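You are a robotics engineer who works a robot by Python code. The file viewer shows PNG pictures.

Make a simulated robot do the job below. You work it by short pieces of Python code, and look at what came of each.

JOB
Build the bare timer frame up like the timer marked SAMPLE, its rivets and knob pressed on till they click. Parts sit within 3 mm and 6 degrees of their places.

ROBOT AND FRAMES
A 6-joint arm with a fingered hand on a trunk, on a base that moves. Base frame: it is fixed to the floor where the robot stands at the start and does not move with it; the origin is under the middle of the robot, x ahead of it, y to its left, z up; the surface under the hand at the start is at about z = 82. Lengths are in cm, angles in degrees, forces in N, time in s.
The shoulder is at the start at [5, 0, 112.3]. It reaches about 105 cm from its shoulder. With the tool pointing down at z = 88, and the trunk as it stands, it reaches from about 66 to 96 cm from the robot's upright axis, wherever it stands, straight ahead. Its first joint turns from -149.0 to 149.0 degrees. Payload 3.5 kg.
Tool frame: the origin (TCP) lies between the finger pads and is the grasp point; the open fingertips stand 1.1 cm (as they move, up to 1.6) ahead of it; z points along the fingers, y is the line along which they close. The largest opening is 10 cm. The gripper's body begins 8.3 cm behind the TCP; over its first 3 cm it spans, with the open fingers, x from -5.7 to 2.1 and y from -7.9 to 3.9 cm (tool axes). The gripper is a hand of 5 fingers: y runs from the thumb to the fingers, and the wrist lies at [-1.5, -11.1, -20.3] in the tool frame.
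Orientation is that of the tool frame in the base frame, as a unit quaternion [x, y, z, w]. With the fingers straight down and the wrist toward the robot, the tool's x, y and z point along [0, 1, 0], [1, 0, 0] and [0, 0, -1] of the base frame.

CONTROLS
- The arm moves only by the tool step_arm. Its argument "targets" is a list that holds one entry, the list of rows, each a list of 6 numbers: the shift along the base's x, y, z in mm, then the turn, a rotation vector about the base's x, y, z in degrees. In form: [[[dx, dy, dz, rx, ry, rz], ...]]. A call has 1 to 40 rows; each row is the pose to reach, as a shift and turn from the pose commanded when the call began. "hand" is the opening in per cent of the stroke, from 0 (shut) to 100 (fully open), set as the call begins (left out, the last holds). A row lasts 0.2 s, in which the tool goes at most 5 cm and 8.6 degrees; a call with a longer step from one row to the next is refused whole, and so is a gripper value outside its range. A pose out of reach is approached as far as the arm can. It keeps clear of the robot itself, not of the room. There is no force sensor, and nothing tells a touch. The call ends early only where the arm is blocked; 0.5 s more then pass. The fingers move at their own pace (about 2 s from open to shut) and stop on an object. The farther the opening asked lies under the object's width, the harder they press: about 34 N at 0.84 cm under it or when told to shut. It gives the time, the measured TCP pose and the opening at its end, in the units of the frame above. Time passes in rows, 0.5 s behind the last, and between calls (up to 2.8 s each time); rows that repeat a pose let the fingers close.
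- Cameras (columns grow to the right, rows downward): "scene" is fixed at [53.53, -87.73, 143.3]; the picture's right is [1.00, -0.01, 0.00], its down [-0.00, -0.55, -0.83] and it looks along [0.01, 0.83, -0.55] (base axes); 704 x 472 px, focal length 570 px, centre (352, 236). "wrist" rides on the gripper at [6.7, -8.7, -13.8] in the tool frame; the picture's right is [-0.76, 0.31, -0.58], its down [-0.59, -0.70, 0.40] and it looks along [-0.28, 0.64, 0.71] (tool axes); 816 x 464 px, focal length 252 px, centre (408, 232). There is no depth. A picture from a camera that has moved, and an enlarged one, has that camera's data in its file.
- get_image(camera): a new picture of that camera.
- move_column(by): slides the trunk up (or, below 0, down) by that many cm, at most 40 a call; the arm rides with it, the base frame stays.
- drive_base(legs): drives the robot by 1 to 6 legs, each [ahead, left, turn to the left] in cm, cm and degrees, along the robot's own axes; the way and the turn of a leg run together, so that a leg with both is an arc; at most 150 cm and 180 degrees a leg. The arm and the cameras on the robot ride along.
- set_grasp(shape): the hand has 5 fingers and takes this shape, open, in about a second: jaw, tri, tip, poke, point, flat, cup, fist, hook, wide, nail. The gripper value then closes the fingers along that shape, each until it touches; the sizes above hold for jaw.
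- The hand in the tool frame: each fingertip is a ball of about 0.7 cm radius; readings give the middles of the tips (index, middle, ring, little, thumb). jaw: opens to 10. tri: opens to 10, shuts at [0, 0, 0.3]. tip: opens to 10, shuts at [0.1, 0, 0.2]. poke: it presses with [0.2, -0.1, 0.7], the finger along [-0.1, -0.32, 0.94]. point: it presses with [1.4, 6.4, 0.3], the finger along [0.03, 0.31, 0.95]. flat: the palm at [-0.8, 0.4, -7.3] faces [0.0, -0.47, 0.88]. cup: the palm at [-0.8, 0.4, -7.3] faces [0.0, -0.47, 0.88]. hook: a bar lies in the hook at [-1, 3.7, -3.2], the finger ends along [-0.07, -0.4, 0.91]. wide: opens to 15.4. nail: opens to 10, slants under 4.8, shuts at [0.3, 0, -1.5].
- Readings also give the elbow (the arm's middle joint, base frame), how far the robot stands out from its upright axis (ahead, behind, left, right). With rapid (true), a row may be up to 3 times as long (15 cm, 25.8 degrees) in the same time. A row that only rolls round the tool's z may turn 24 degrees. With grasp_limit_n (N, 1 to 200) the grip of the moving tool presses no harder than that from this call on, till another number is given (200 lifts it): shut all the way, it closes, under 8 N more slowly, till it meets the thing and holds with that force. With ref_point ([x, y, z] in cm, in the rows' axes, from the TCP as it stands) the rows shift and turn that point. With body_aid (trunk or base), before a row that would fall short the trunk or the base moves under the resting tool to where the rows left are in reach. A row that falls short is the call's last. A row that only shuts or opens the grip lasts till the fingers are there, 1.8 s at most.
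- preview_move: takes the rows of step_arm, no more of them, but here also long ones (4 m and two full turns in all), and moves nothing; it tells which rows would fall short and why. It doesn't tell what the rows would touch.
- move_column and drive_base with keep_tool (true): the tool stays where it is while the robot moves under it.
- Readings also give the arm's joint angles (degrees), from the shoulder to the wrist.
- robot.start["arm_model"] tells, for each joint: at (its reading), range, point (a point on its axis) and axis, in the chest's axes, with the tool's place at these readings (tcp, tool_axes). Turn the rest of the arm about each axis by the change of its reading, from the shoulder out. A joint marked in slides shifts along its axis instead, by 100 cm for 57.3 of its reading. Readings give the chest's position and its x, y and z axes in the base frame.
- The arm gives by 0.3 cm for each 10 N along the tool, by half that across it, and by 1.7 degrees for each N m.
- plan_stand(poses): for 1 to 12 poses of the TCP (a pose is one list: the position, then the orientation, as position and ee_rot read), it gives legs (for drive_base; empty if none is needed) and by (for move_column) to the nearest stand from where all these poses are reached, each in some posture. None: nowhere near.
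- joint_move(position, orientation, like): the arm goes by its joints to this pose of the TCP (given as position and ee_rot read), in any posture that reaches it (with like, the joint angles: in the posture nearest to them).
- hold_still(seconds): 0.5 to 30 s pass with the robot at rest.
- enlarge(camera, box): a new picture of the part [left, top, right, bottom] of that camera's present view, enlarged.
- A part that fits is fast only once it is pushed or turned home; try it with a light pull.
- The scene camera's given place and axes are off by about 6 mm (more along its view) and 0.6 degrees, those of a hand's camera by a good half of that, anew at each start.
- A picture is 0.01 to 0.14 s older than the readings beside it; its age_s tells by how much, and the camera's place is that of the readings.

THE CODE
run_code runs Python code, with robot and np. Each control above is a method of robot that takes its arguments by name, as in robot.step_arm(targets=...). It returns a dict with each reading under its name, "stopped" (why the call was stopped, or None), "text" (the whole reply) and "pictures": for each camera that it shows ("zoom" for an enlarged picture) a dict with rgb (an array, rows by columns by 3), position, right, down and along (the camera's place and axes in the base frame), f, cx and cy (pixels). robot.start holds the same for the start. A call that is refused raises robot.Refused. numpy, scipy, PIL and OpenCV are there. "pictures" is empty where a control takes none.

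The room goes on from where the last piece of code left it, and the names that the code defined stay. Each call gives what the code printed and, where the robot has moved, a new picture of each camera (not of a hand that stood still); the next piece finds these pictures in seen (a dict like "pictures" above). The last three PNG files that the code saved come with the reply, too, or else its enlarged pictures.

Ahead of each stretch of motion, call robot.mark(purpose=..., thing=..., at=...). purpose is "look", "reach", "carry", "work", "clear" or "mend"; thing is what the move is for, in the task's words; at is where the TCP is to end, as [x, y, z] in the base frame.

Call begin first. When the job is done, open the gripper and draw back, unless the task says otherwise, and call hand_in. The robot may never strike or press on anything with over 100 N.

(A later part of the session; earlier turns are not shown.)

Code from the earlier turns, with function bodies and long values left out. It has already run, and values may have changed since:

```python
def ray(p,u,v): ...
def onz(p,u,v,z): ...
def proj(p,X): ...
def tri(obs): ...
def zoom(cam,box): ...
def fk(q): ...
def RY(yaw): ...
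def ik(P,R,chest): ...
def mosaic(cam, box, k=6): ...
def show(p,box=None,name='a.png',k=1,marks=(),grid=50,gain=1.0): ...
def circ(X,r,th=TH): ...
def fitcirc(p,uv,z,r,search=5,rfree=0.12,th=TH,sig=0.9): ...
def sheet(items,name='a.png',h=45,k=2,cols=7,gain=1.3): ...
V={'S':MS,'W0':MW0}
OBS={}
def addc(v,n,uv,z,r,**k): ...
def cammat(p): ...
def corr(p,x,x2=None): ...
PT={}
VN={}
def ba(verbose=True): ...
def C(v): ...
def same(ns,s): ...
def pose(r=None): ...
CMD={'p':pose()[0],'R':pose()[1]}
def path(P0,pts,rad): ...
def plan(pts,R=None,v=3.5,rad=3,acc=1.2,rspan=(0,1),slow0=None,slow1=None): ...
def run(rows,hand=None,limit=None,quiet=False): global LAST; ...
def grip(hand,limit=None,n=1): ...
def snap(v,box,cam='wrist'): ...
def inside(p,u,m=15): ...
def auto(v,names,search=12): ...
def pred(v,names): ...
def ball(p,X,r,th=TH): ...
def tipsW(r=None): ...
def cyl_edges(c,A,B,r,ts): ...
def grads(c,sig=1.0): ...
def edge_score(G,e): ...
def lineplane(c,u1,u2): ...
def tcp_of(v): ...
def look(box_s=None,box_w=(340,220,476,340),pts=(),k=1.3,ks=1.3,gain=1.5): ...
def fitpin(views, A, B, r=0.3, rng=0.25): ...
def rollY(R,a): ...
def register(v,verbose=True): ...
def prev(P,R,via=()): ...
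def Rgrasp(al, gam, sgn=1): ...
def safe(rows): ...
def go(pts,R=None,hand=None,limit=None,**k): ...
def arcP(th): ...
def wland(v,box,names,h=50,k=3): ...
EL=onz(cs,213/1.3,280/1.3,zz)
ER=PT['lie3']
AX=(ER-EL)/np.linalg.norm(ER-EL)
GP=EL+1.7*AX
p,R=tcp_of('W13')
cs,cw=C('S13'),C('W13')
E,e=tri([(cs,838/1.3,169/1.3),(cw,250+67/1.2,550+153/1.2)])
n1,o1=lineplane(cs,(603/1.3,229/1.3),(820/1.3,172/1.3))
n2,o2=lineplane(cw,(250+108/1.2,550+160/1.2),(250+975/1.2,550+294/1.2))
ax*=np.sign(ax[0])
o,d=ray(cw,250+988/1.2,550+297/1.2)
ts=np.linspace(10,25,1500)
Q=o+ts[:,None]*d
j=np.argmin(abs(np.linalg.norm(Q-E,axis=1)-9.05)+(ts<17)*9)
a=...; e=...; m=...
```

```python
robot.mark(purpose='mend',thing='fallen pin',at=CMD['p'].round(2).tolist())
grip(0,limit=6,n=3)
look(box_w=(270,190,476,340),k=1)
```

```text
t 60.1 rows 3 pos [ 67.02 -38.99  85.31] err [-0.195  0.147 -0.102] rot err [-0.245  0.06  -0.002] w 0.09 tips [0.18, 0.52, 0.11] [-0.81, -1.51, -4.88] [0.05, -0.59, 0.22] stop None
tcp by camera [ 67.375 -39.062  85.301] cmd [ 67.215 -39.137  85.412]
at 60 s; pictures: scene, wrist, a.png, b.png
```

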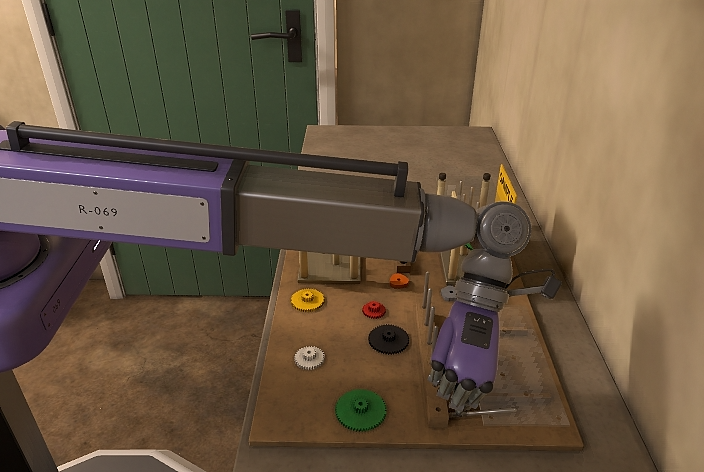

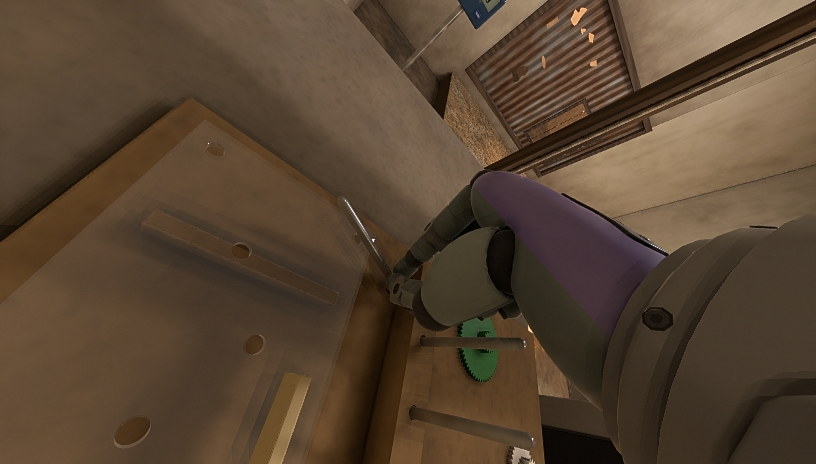

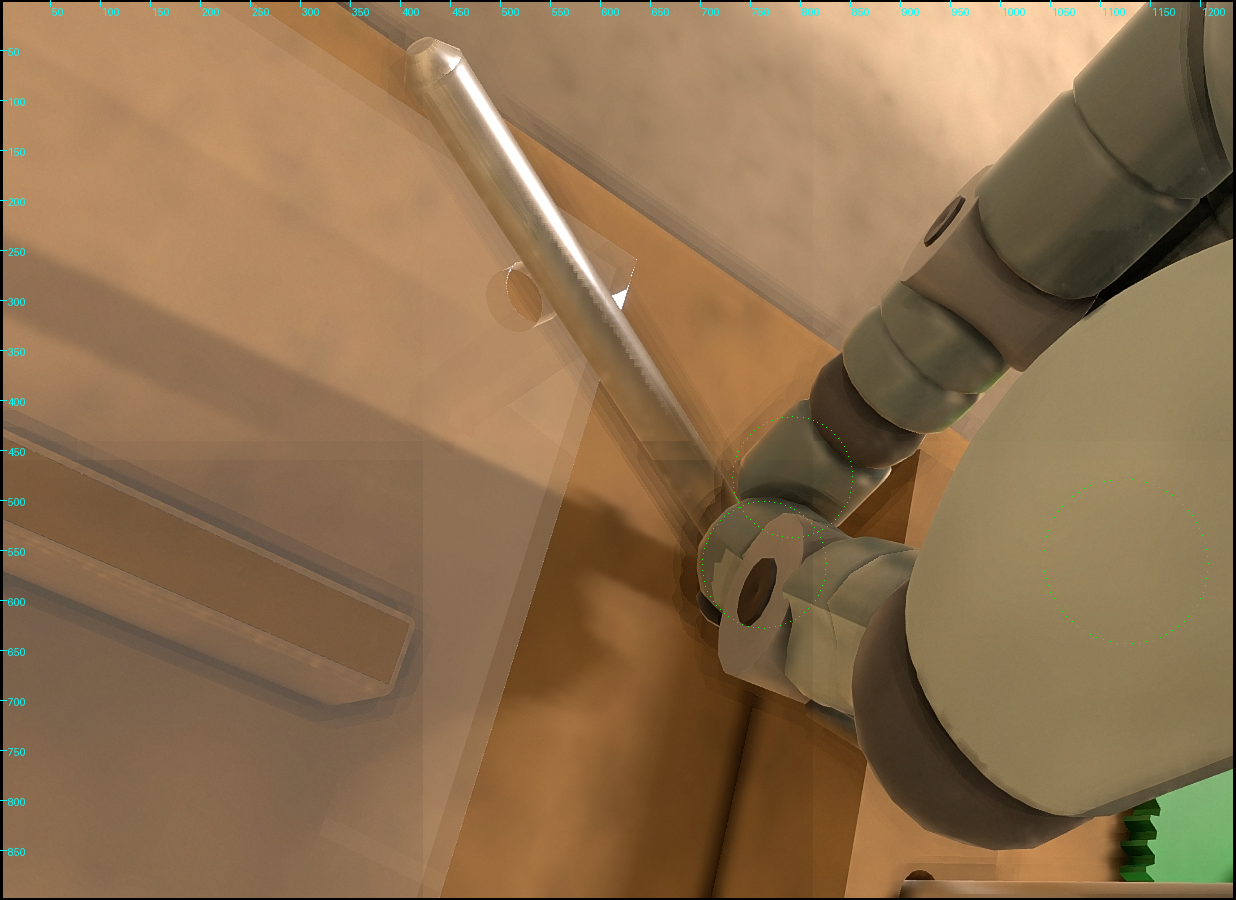

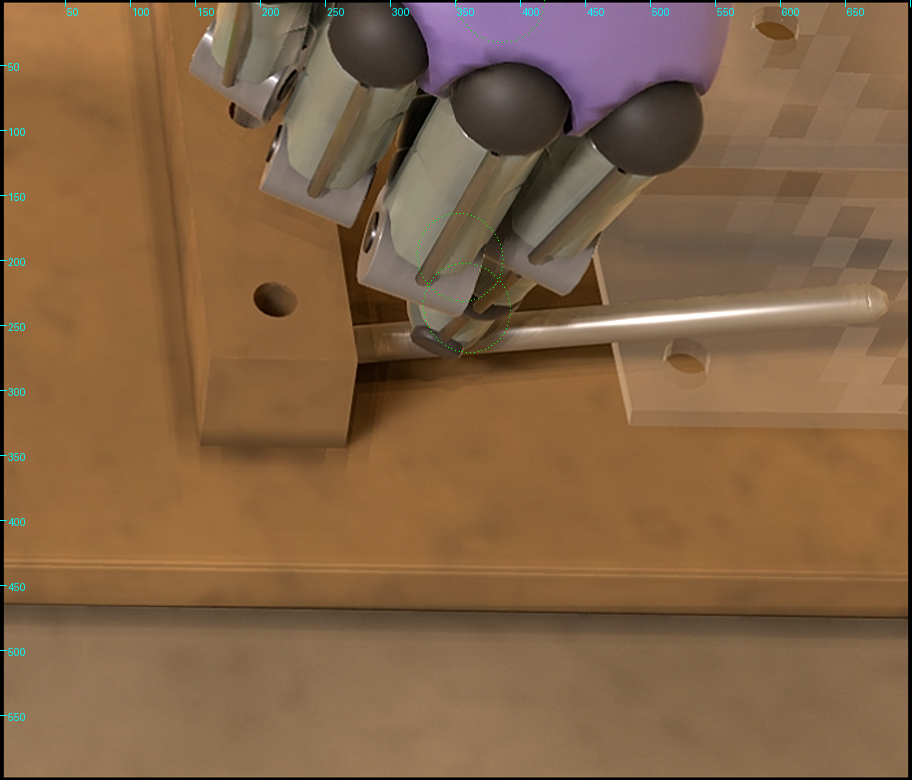

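```python
V['S14']=V['tmps'];V['W14']=V['tmp'];VN['W14']=VN['W13'].copy()
cs,cw=C('S14'),C('W14')
E,e=tri([(cs,888/1.3,301/1.3),(cw,422,49)]);print(E,e)
n1,o1=lineplane(cs,(360/1.3,344/1.3),(870/1.3,301.5/1.3));n2,o2=lineplane(cw,(434,72),(722,514))
ax=np.cross(n1,n2);ax/=np.linalg.norm(ax);ax*=np.sign(ax[0]);print(ax,E-9.1*ax)
robot.mark(purpose='mend',thing='fallen pin',at=[72.9,-39.9,88.8])
CMD['p']=tcp_of('W13')[0]
go([CMD['p']+[0.2,0,2.6],[72.6,-39.9,88.9]],rollY(RY(-96),-10),hand=12,limit=3,v=2,rad=1.5,slow0=(1,.6),rspan=(.3,1))
snap('S15',[420,370,560,450],'scene');show(V['S15'],None,'b.png',k=1.3,gain=1.4)
wland('W15',[300,220,560,464],['r4']);show(V['W15'],[100,80,1100,880],'a.png',k=1,gain=1.3)
```

```text
[ 73.828 -40.802  86.709] [0.023512494756992283, 0.02351249475699631]
[ 0.913 -0.198  0.358] [ 65.524 -39.001  83.452]
t 61.8 rows 6 pos [ 72.47 -39.7   88.86] err [-0.13  0.2  -0.04] rot err [-0.279  0.237  0.043] w 1.09 tips [0.13, 1.33, 0.37] [-0.87, -1.17, -3.1] [-0.04, -1.41, 0.26] stop None
at 62 s; pictures: scene, wrist, b.png, c.png, a.png
```

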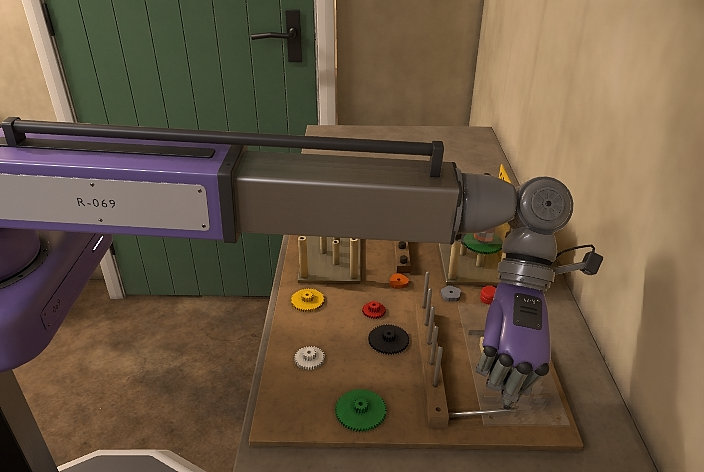

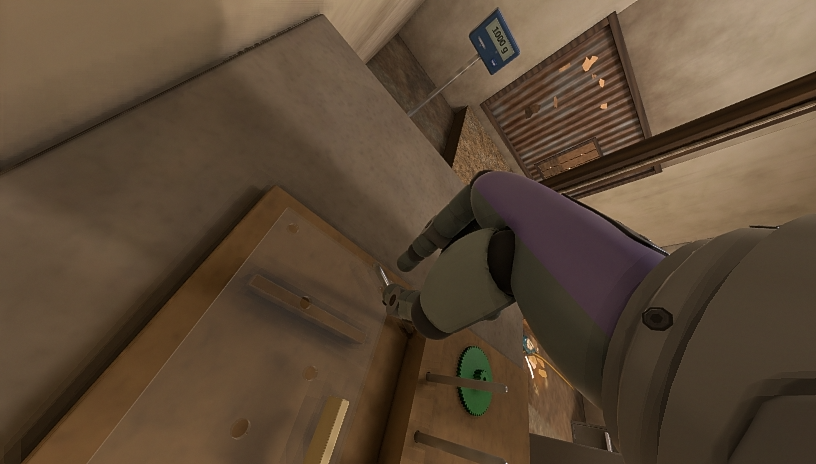

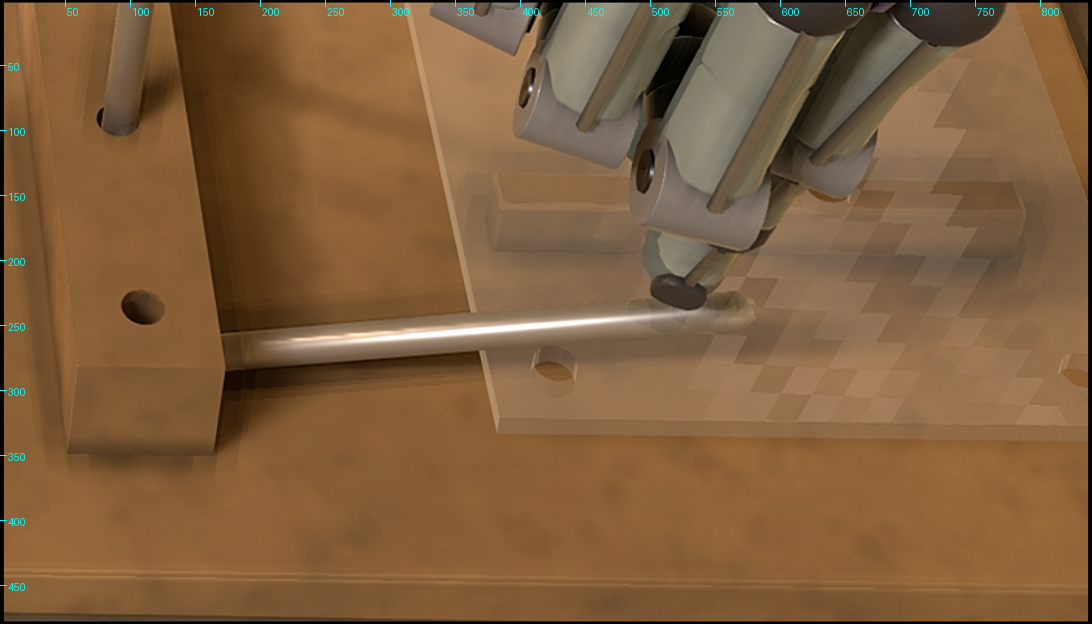

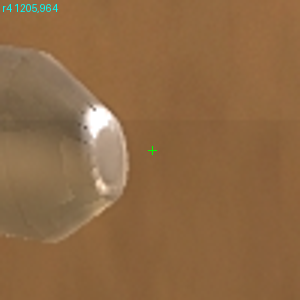

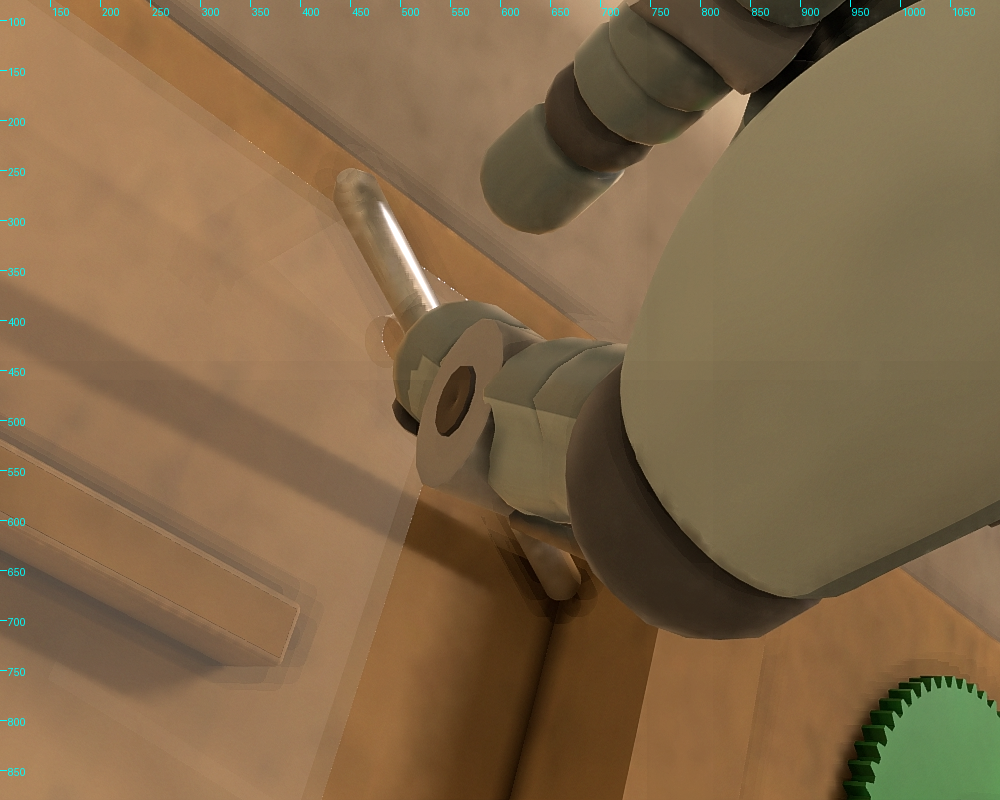

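```python
OBS['W15','r4']=np.array([1205+108/3,964+157/3]);PT['lie4']=E.copy();OBS['W15','lie4']=np.array([446.,255.])
register('W15');CMD['p']=tcp_of('W15')[0]
AX=ax.copy();yw=np.degrees(np.arctan2(AX[1],AX[0]))
Rp=rollY(RY(-90+yw),-10);GP=E-1.4*AX;Pp=GP-Rp@[.05,0.0,.2]
robot.mark(purpose='mend',thing='fallen pin',at=Pp.round(2).tolist())
go([Pp+[0,0,1.6],Pp],Rp,v=1.0,rad=.7,slow1=(1.2,.6),rspan=(0,.5))
wland('W16',[340,220,560,464],['lie4','r4','k5']);show(V['W16'],[150,100,650,600],'a.png',k=1.5,gain=1.4)
```

```text
W15 VN [ 0.01   0.04   0.024 -0.111 -0.049  0.088] res {'r4': 0.7, 'lie4': 0.6} tcp [ 72.595 -39.891  88.875] tcp-cmd [-0.005  0.009 -0.025] rot [-0.133  0.302 -0.   ]
t 63.1 rows 4 pos [ 72.31 -40.29  86.29] err [-0.227  0.232 -0.124] rot err [ 0.084 -0.089  0.133] w 1.09 tips [0.13, 1.33, 0.37] [-0.87, -1.17, -3.1] [-0.04, -1.41, 0.26] stop None
at 63 s; pictures: scene, wrist, c.png, a.png
```

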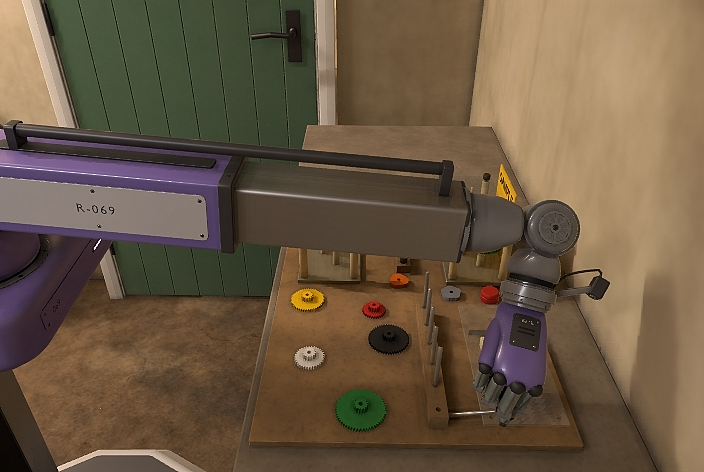

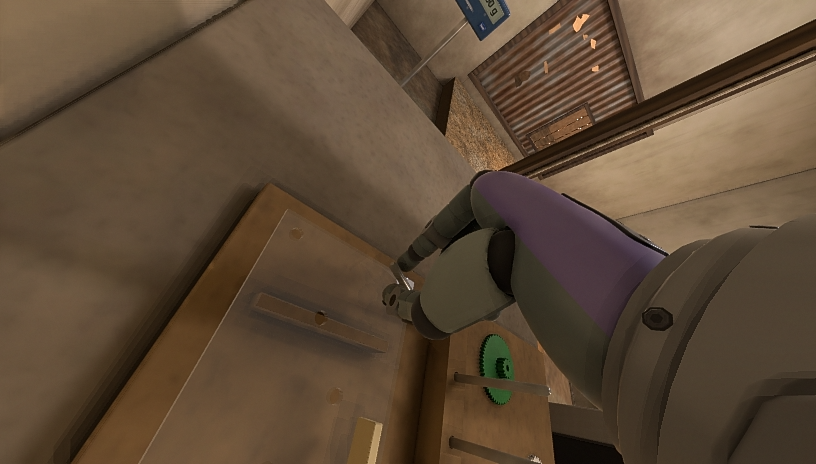

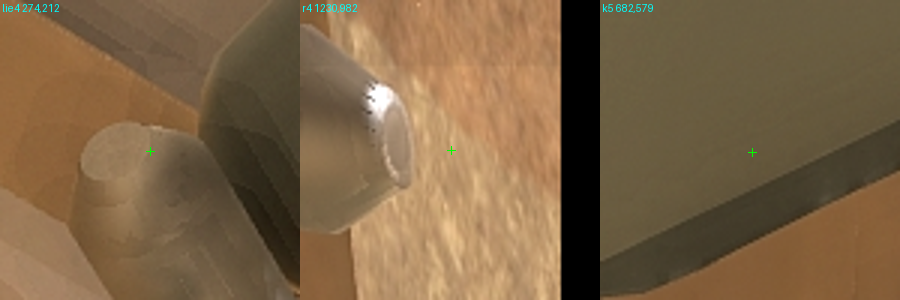

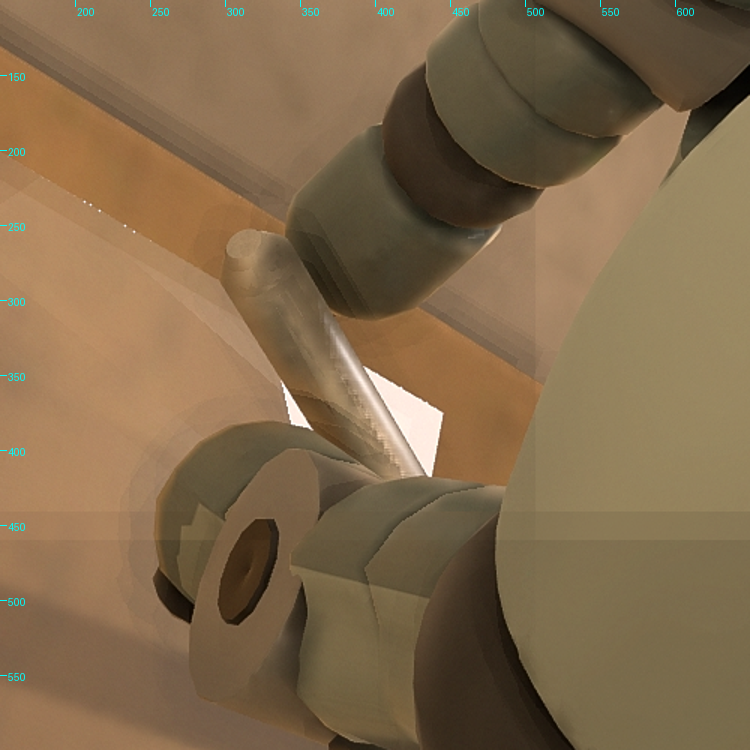

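```python
OBS['W16','lie4']=np.array([274+112/3,212+152/3]);OBS['W16','r4']=np.array([1230+97/3,982+143/3])
register('W16');p,R=tcp_of('W16')
e=R.T@(E-p);a=R.T@AX;m=e+a*(0.03-e[0])/a[0];print('end',e,'axis',a,'at x=0.03',m)
assert abs(m[2]-.2)<.12 and abs(m[1])<.2
grip(0,limit=3)
snap('tmp',[370,240,450,320]);show(V['tmp'],None,'a.png',k=1.5,gain=1.4)
snap('tmps',[420,370,560,450],'scene');show(V['tmps'],None,'b.png',k=1,gain=1.4)
```

```text
W16 VN [-0.004  0.027 -0.003 -0.061 -0.003  0.133] res {'lie4': 0.1, 'r4': 0.2} tcp [ 72.472 -40.528  86.405] tcp-cmd [-0.064 -0.006 -0.009] rot [-0.009 -0.041  0.07 ]
end [ 1.31  -0.017 -0.539] axis [ 0.858  0.001 -0.514] at x=0.03 [ 0.03  -0.019  0.228]
t 64.3 rows 1 pos [ 72.32 -40.29  86.3 ] err [-0.217  0.232 -0.114] rot err [ 0.084 -0.089  0.133] w 0.54 tips [0.03, 1.03, 0.21] [-0.87, -1.17, -3.1] [-0.06, -0.98, 0.32] stop None
at 64 s; pictures: scene, wrist, a.png, b.png
```

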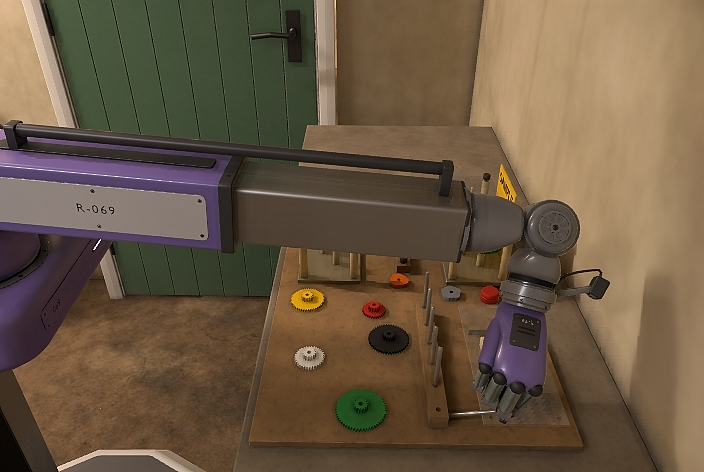

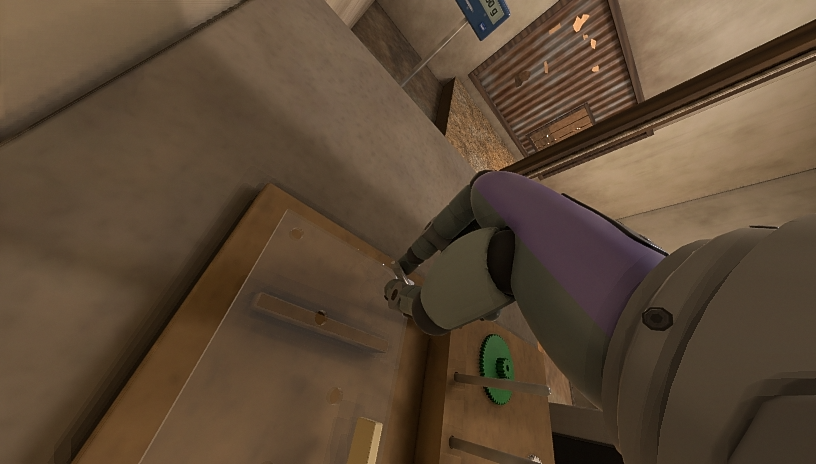

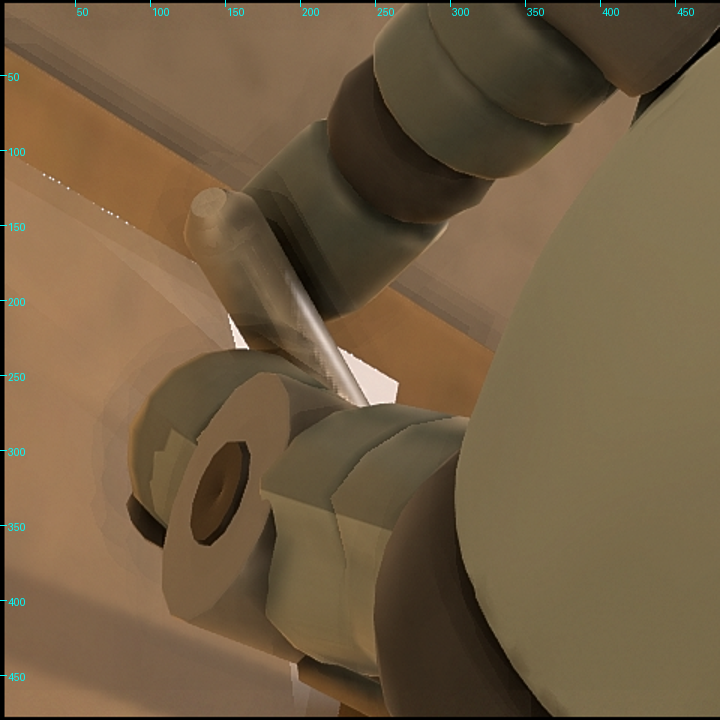

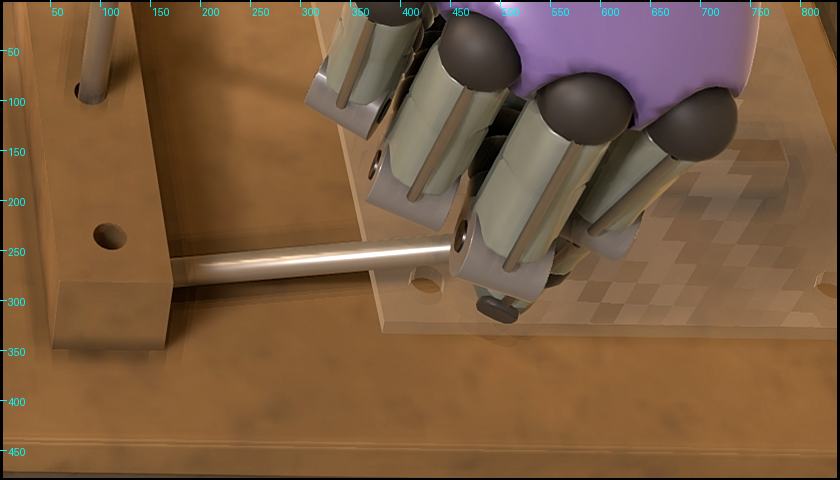

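```python
robot.mark(purpose='mend',thing='fallen pin',at=(CMD['p']+[0,0,1.5]).round(2).tolist())
run([[0,0,z,0,0,0] for z in (0,2,6,10,15)])
snap('tmp',[370,240,450,320]);show(V['tmp'],None,'a.png',k=1.5,gain=1.4)
snap('tmps',[420,370,560,450],'scene');show(V['tmps'],None,'b.png',k=1,gain=1.4)
```

```text
t 65.6 rows 5 pos [ 72.27 -40.55  87.73] err [-0.267 -0.028 -0.184] rot err [ 0.084 -0.089  0.133] w 1.42 tips [0.13, 0.89, 0.16] [-0.97, -1.44, -4.01] [0.06, -0.82, 0.29] stop None
at 66 s; pictures: scene, wrist, a.png, b.png
```

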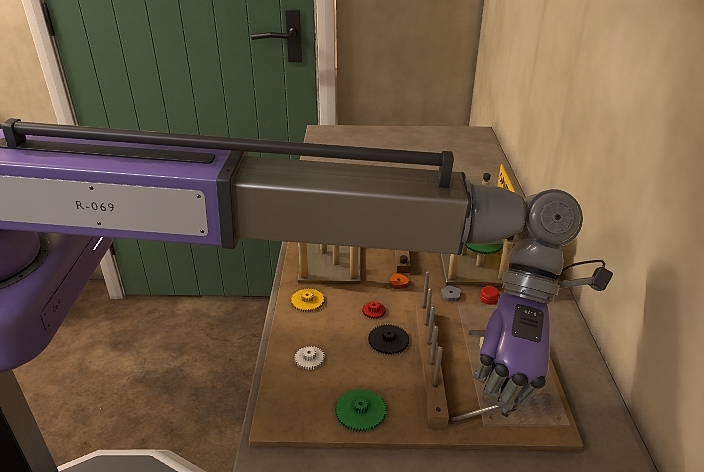

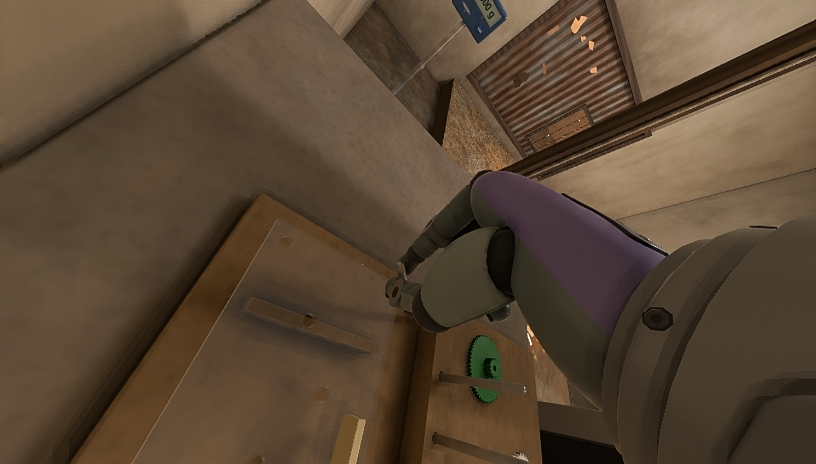

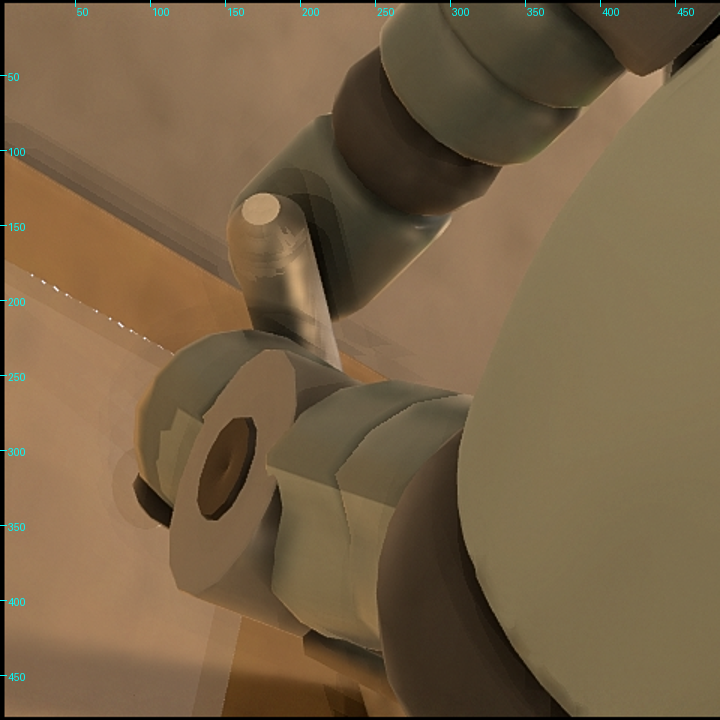

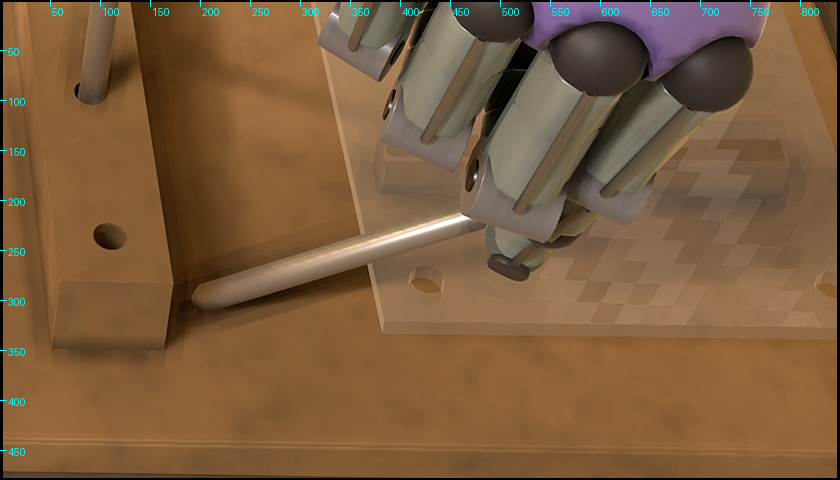

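```python
robot.mark(purpose='mend',thing='fallen pin',at=[68.0,-39.8,92.2])
go([[70.6,-40.2,90.3],[68.6,-39.9,91.2],[68.0,-39.8,92.2]],RY(-100),v=1.2,rad=1.0,limit=2)
snap('tmp',[340,220,476,340]);show(V['tmp'],None,'a.png',k=1.2,gain=1.4)
snap('tmps',[420,340,560,450],'scene');show(V['tmps'],None,'b.png',k=1,gain=1.4)
```

```text
t 67.8 rows 6 pos [ 67.84 -39.73  92.12] err [-0.16  0.07 -0.08] rot err [0.134 0.218 0.13 ] w 0.23 tips [0.23, 0.91, 0.2] [-0.92, -1.42, -3.89] [0.15, -0.73, 0.27] stop None
at 68 s; pictures: scene, wrist, a.png, b.png
```

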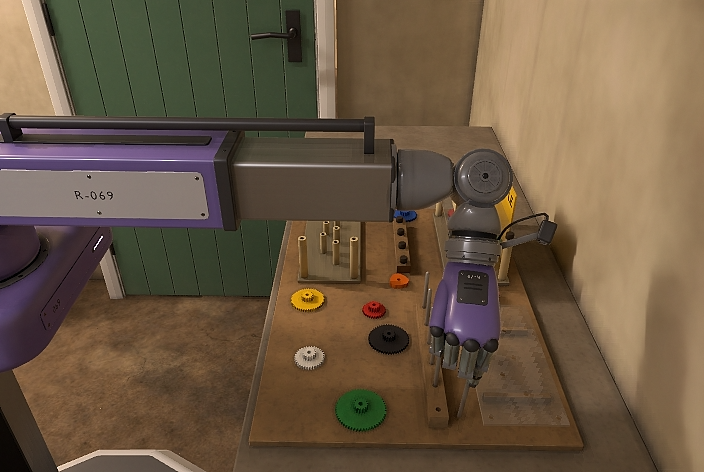

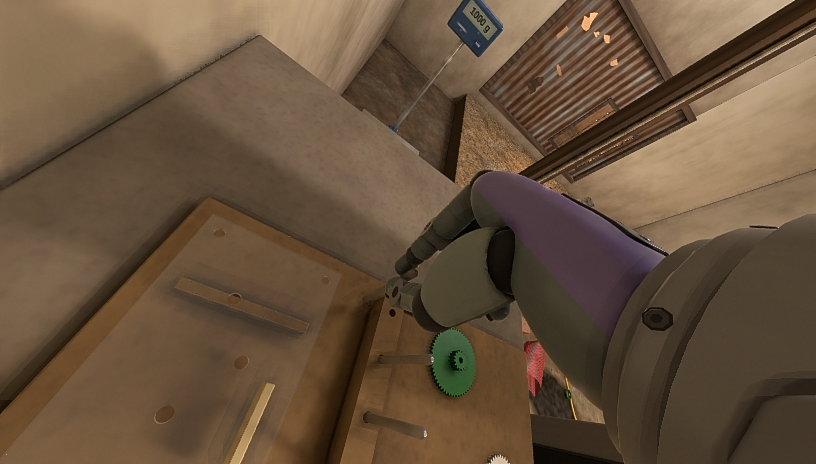

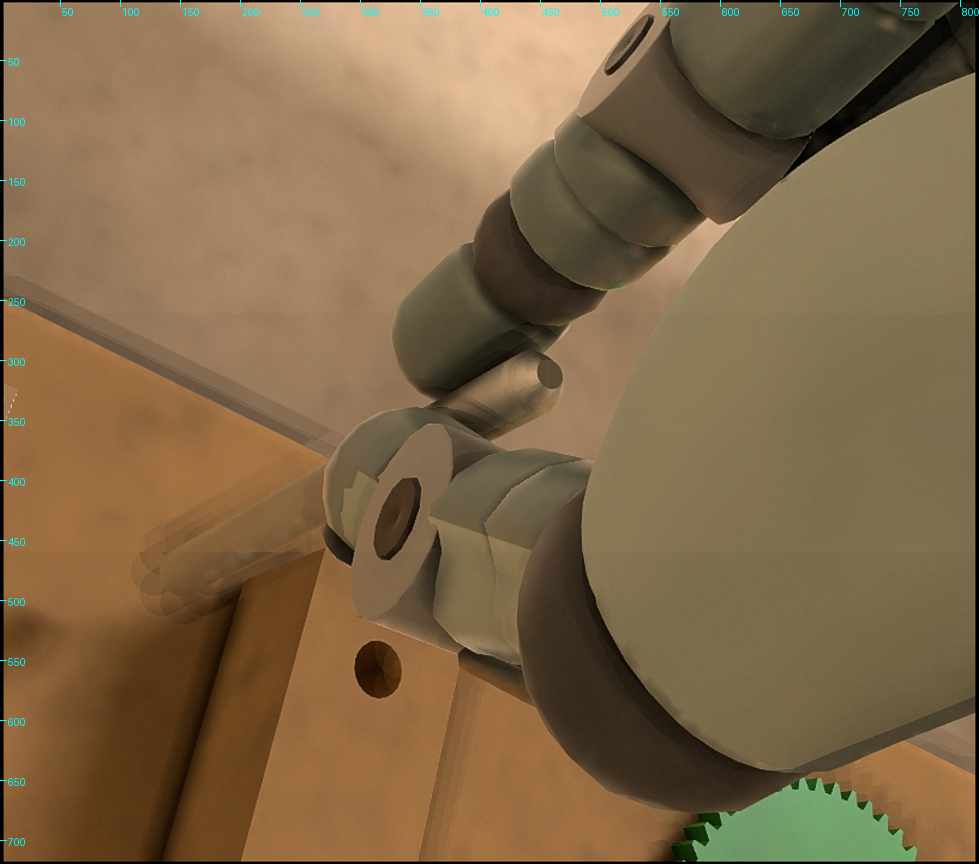

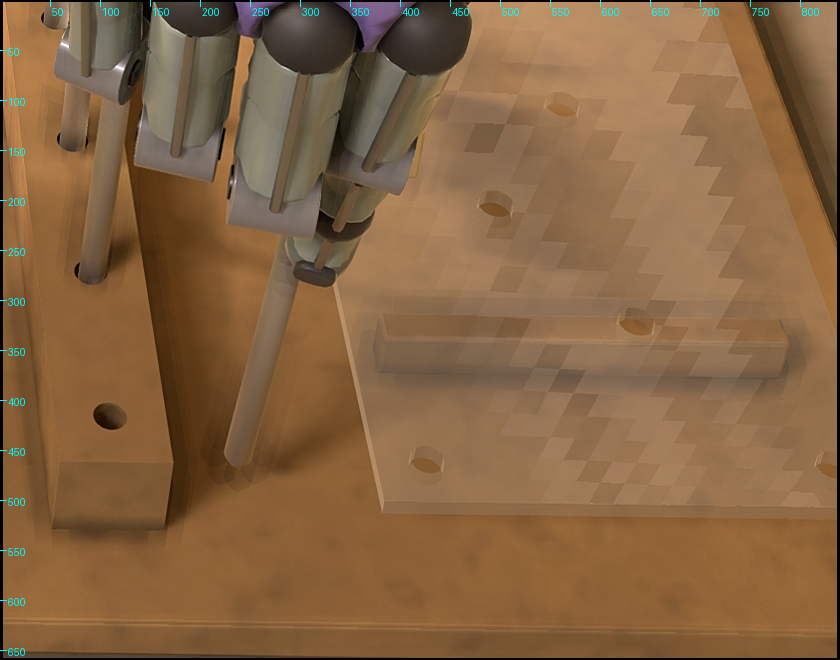

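```python
V['W17']=V['tmp'];V['S17']=V['tmps'];V['W17b']=snap('W17',[340,220,476,464])
OBS['W17','k5']=fitcirc(C('W17'),(378/1.2,669/1.2),PT['k5'][2],.36,search=3,rfree=.03)[0]
u=proj(C('W17'),PT['r4']);print(u)
sheet(pred('W17',['r4','r3']),cols=4,h=50,k=3,name='c.png')
register('W17');p,R=tcp_of('W17');cs,cw=C('S17'),C('W17')
n1,o1=lineplane(cs,(237.5,452),(284,275));
def onplane(c,u,n,o):
    ow,d=ray(c,*u);return ow+d*((o-ow)@n)/(d@n)
Tt=onplane(cw,(550/1.2,374/1.2),n1,o1);Bt=onplane(cw,(180/1.2,580/1.2),n1,o1)
print(Tt,Bt,R.T@(Tt-p),R.T@(Bt-p),np.linalg.norm(Tt-Bt))
o,d=ray(cw,550/1.2,374/1.2);o=R.T@(o-p);d=R.T@d
for z in(-1.2,-1.1,-1,-.9,-.8): print(o+d*(z-o[2])/d[2])
```

```text
[571.638 839.365]
W17 VN [-0.013  0.035 -0.005 -0.129 -0.03   0.076] res {'k5': 0.5} tcp [ 67.862 -39.885  92.17 ] tcp-cmd [-0.138 -0.085 -0.03 ] rot [0.235 0.243 0.15 ]
[ 67.571 -40.005  93.34 ] [ 67.011 -39.955  84.854] [-0.272  0.165 -1.169] [-0.79   0.239  7.319] 8.504335913030507
[-0.256  0.143 -1.2  ]
[-0.309  0.214 -1.1  ]
[-0.362  0.284 -1.   ]
[-0.415  0.355 -0.9  ]
[-0.468  0.426 -0.8  ]
at 68 s; pictures: c.png
```

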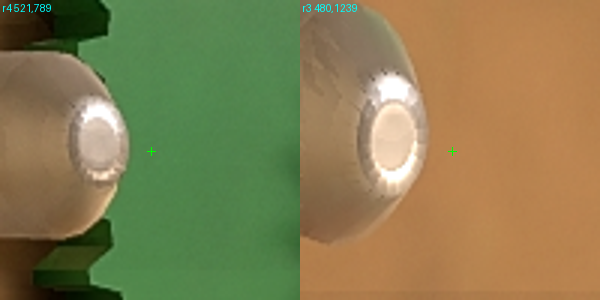

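```python
OBS['W17','r4']=np.array([521+99/3,789+141/3]);OBS['W17','r3']=np.array([480+93/3,1239+137/3]);register('W17')
p,R=tcp_of('W17');cw=C('W17')
Tt=onplane(cw,(550/1.2,374/1.2),n1,o1);Bt=onplane(cw,(180/1.2,580/1.2),n1,o1);Bt=Tt+9.1*(Bt-Tt)/np.linalg.norm(Bt-Tt);print(Tt,Bt)
CMD['p']=p.copy();d=PT['k5']+[0,0,.45]-Bt;print(d)
robot.mark(purpose='mend',thing='fallen pin',at=(p+d+[0,0,-2.7]).round(2).tolist())
go([p+[d[0]*.3,d[1]*.3,d[2]+.1],p+d],v=1.2,rad=.8)
snap('tmp',[340,220,476,340]);show(V['tmp'],None,'a.png',k=1.2,gain=1.4)
snap('tmps',[390,350,507,428],'scene');show(V['tmps'],None,'b.png',k=1.5,gain=1.4)
```

```text
W17 VN [-0.022  0.022  0.002 -0.112  0.006  0.14 ] res {'k5': 0.9, 'r4': 0.8, 'r3': 0.1} tcp [ 67.883 -39.851  92.233] tcp-cmd [-0.117 -0.051  0.033] rot [0.226 0.231 0.157]
[ 67.585 -39.977  93.393] [ 66.984 -39.93   84.313]
[-2.737  0.277  1.581]
t 69.3 rows 4 pos [ 65.18 -39.36  93.88] err [0.035 0.215 0.066] rot err [0.134 0.218 0.244] w 0.57 tips [0.07, 1.33, 0.27] [-0.93, -1.3, -3.62] [0.15, -0.73, 0.27] stop None
at 69 s; pictures: scene, wrist, a.png, b.png
```

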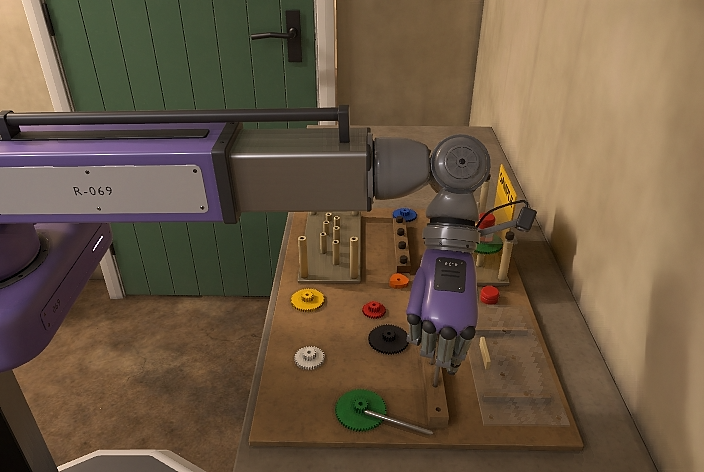

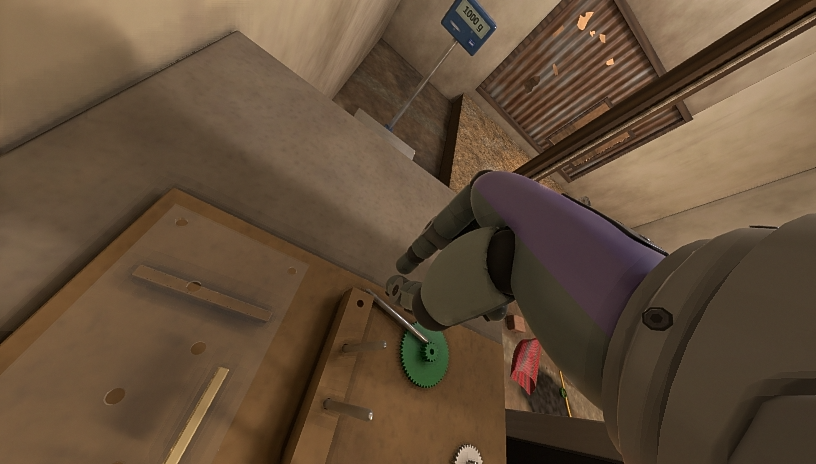

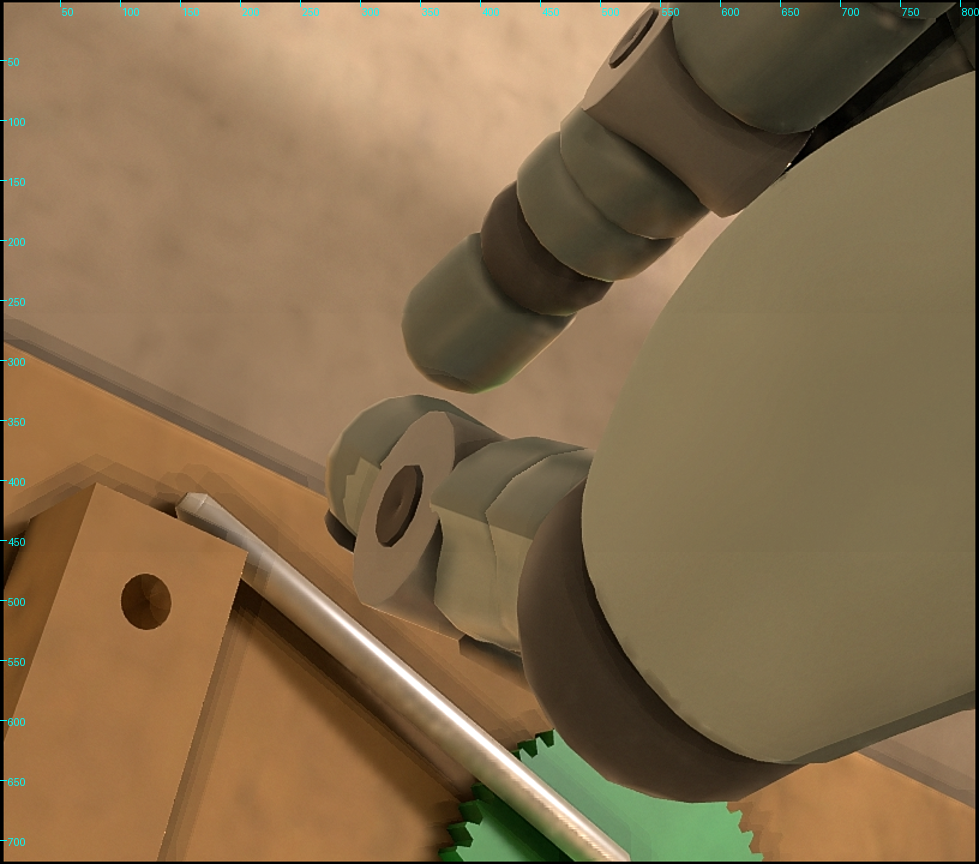

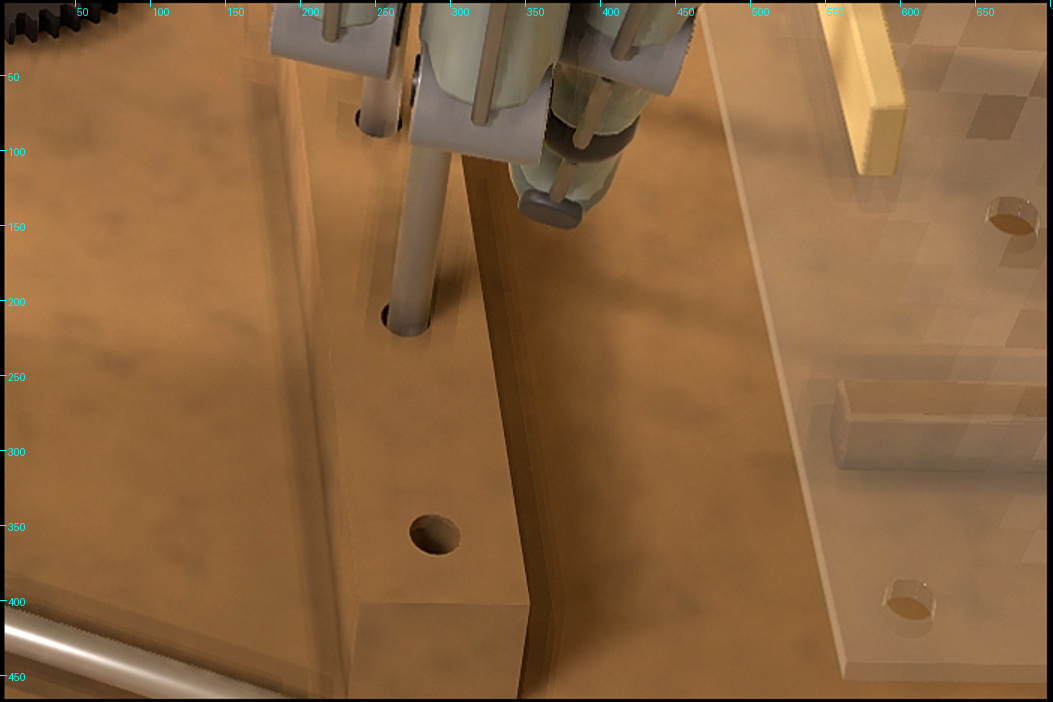

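```python
robot.mark(purpose='reach',thing='pin in the rack',at=[64.45,-35.3,94.5])
go([[65,-39,96.5],[64.45,-35.34,96.5]],RY(0),hand=30,limit=5,rad=1.5,rspan=(.1,1))
LAST=robot.set_grasp(shape='nail');print(LAST['fingertips'])
go([64.45,-35.34,94.6],hand=12,v=.4)
print(LAST['fingertips'])
look(ks=1.6)
```

```text
t 74.5 rows 21 pos [ 64.42 -35.22  96.52] err [-0.03  0.12  0.02] rot err [0.081 0.081 0.162] w 2.55 tips [0.02, 2.18, 0.46] [-0.91, -1.19, -3.2] [-0.01, -2.3, 0.39] stop None
[[0.13, 5.5, 0.06], [-0.91, -1.19, -3.2], [-2.4, -1.75, -3.99], [-3.3, -1.64, -4.92], [-0.03, -5.7, 0.34]]
t 76.9 rows 5 pos [ 64.31 -35.4   94.55] err [-0.14 -0.06 -0.05] rot err [0.081 0.081 0.162] w 2.78 tips [0.3, 1.76, -1.46] [-0.91, -1.19, -3.2] [0.19, -1.97, -1.49] stop None
[[0.3, 1.76, -1.46], [-0.91, -1.19, -3.2], [-2.4, -1.75, -3.99], [-3.3, -1.64, -4.92], [0.19, -1.97, -1.49]]
tcp by camera [ 64.273 -35.19   94.719] cmd [ 64.45 -35.34  94.6 ]
at 77 s; pictures: scene, wrist, a.png, b.png
```

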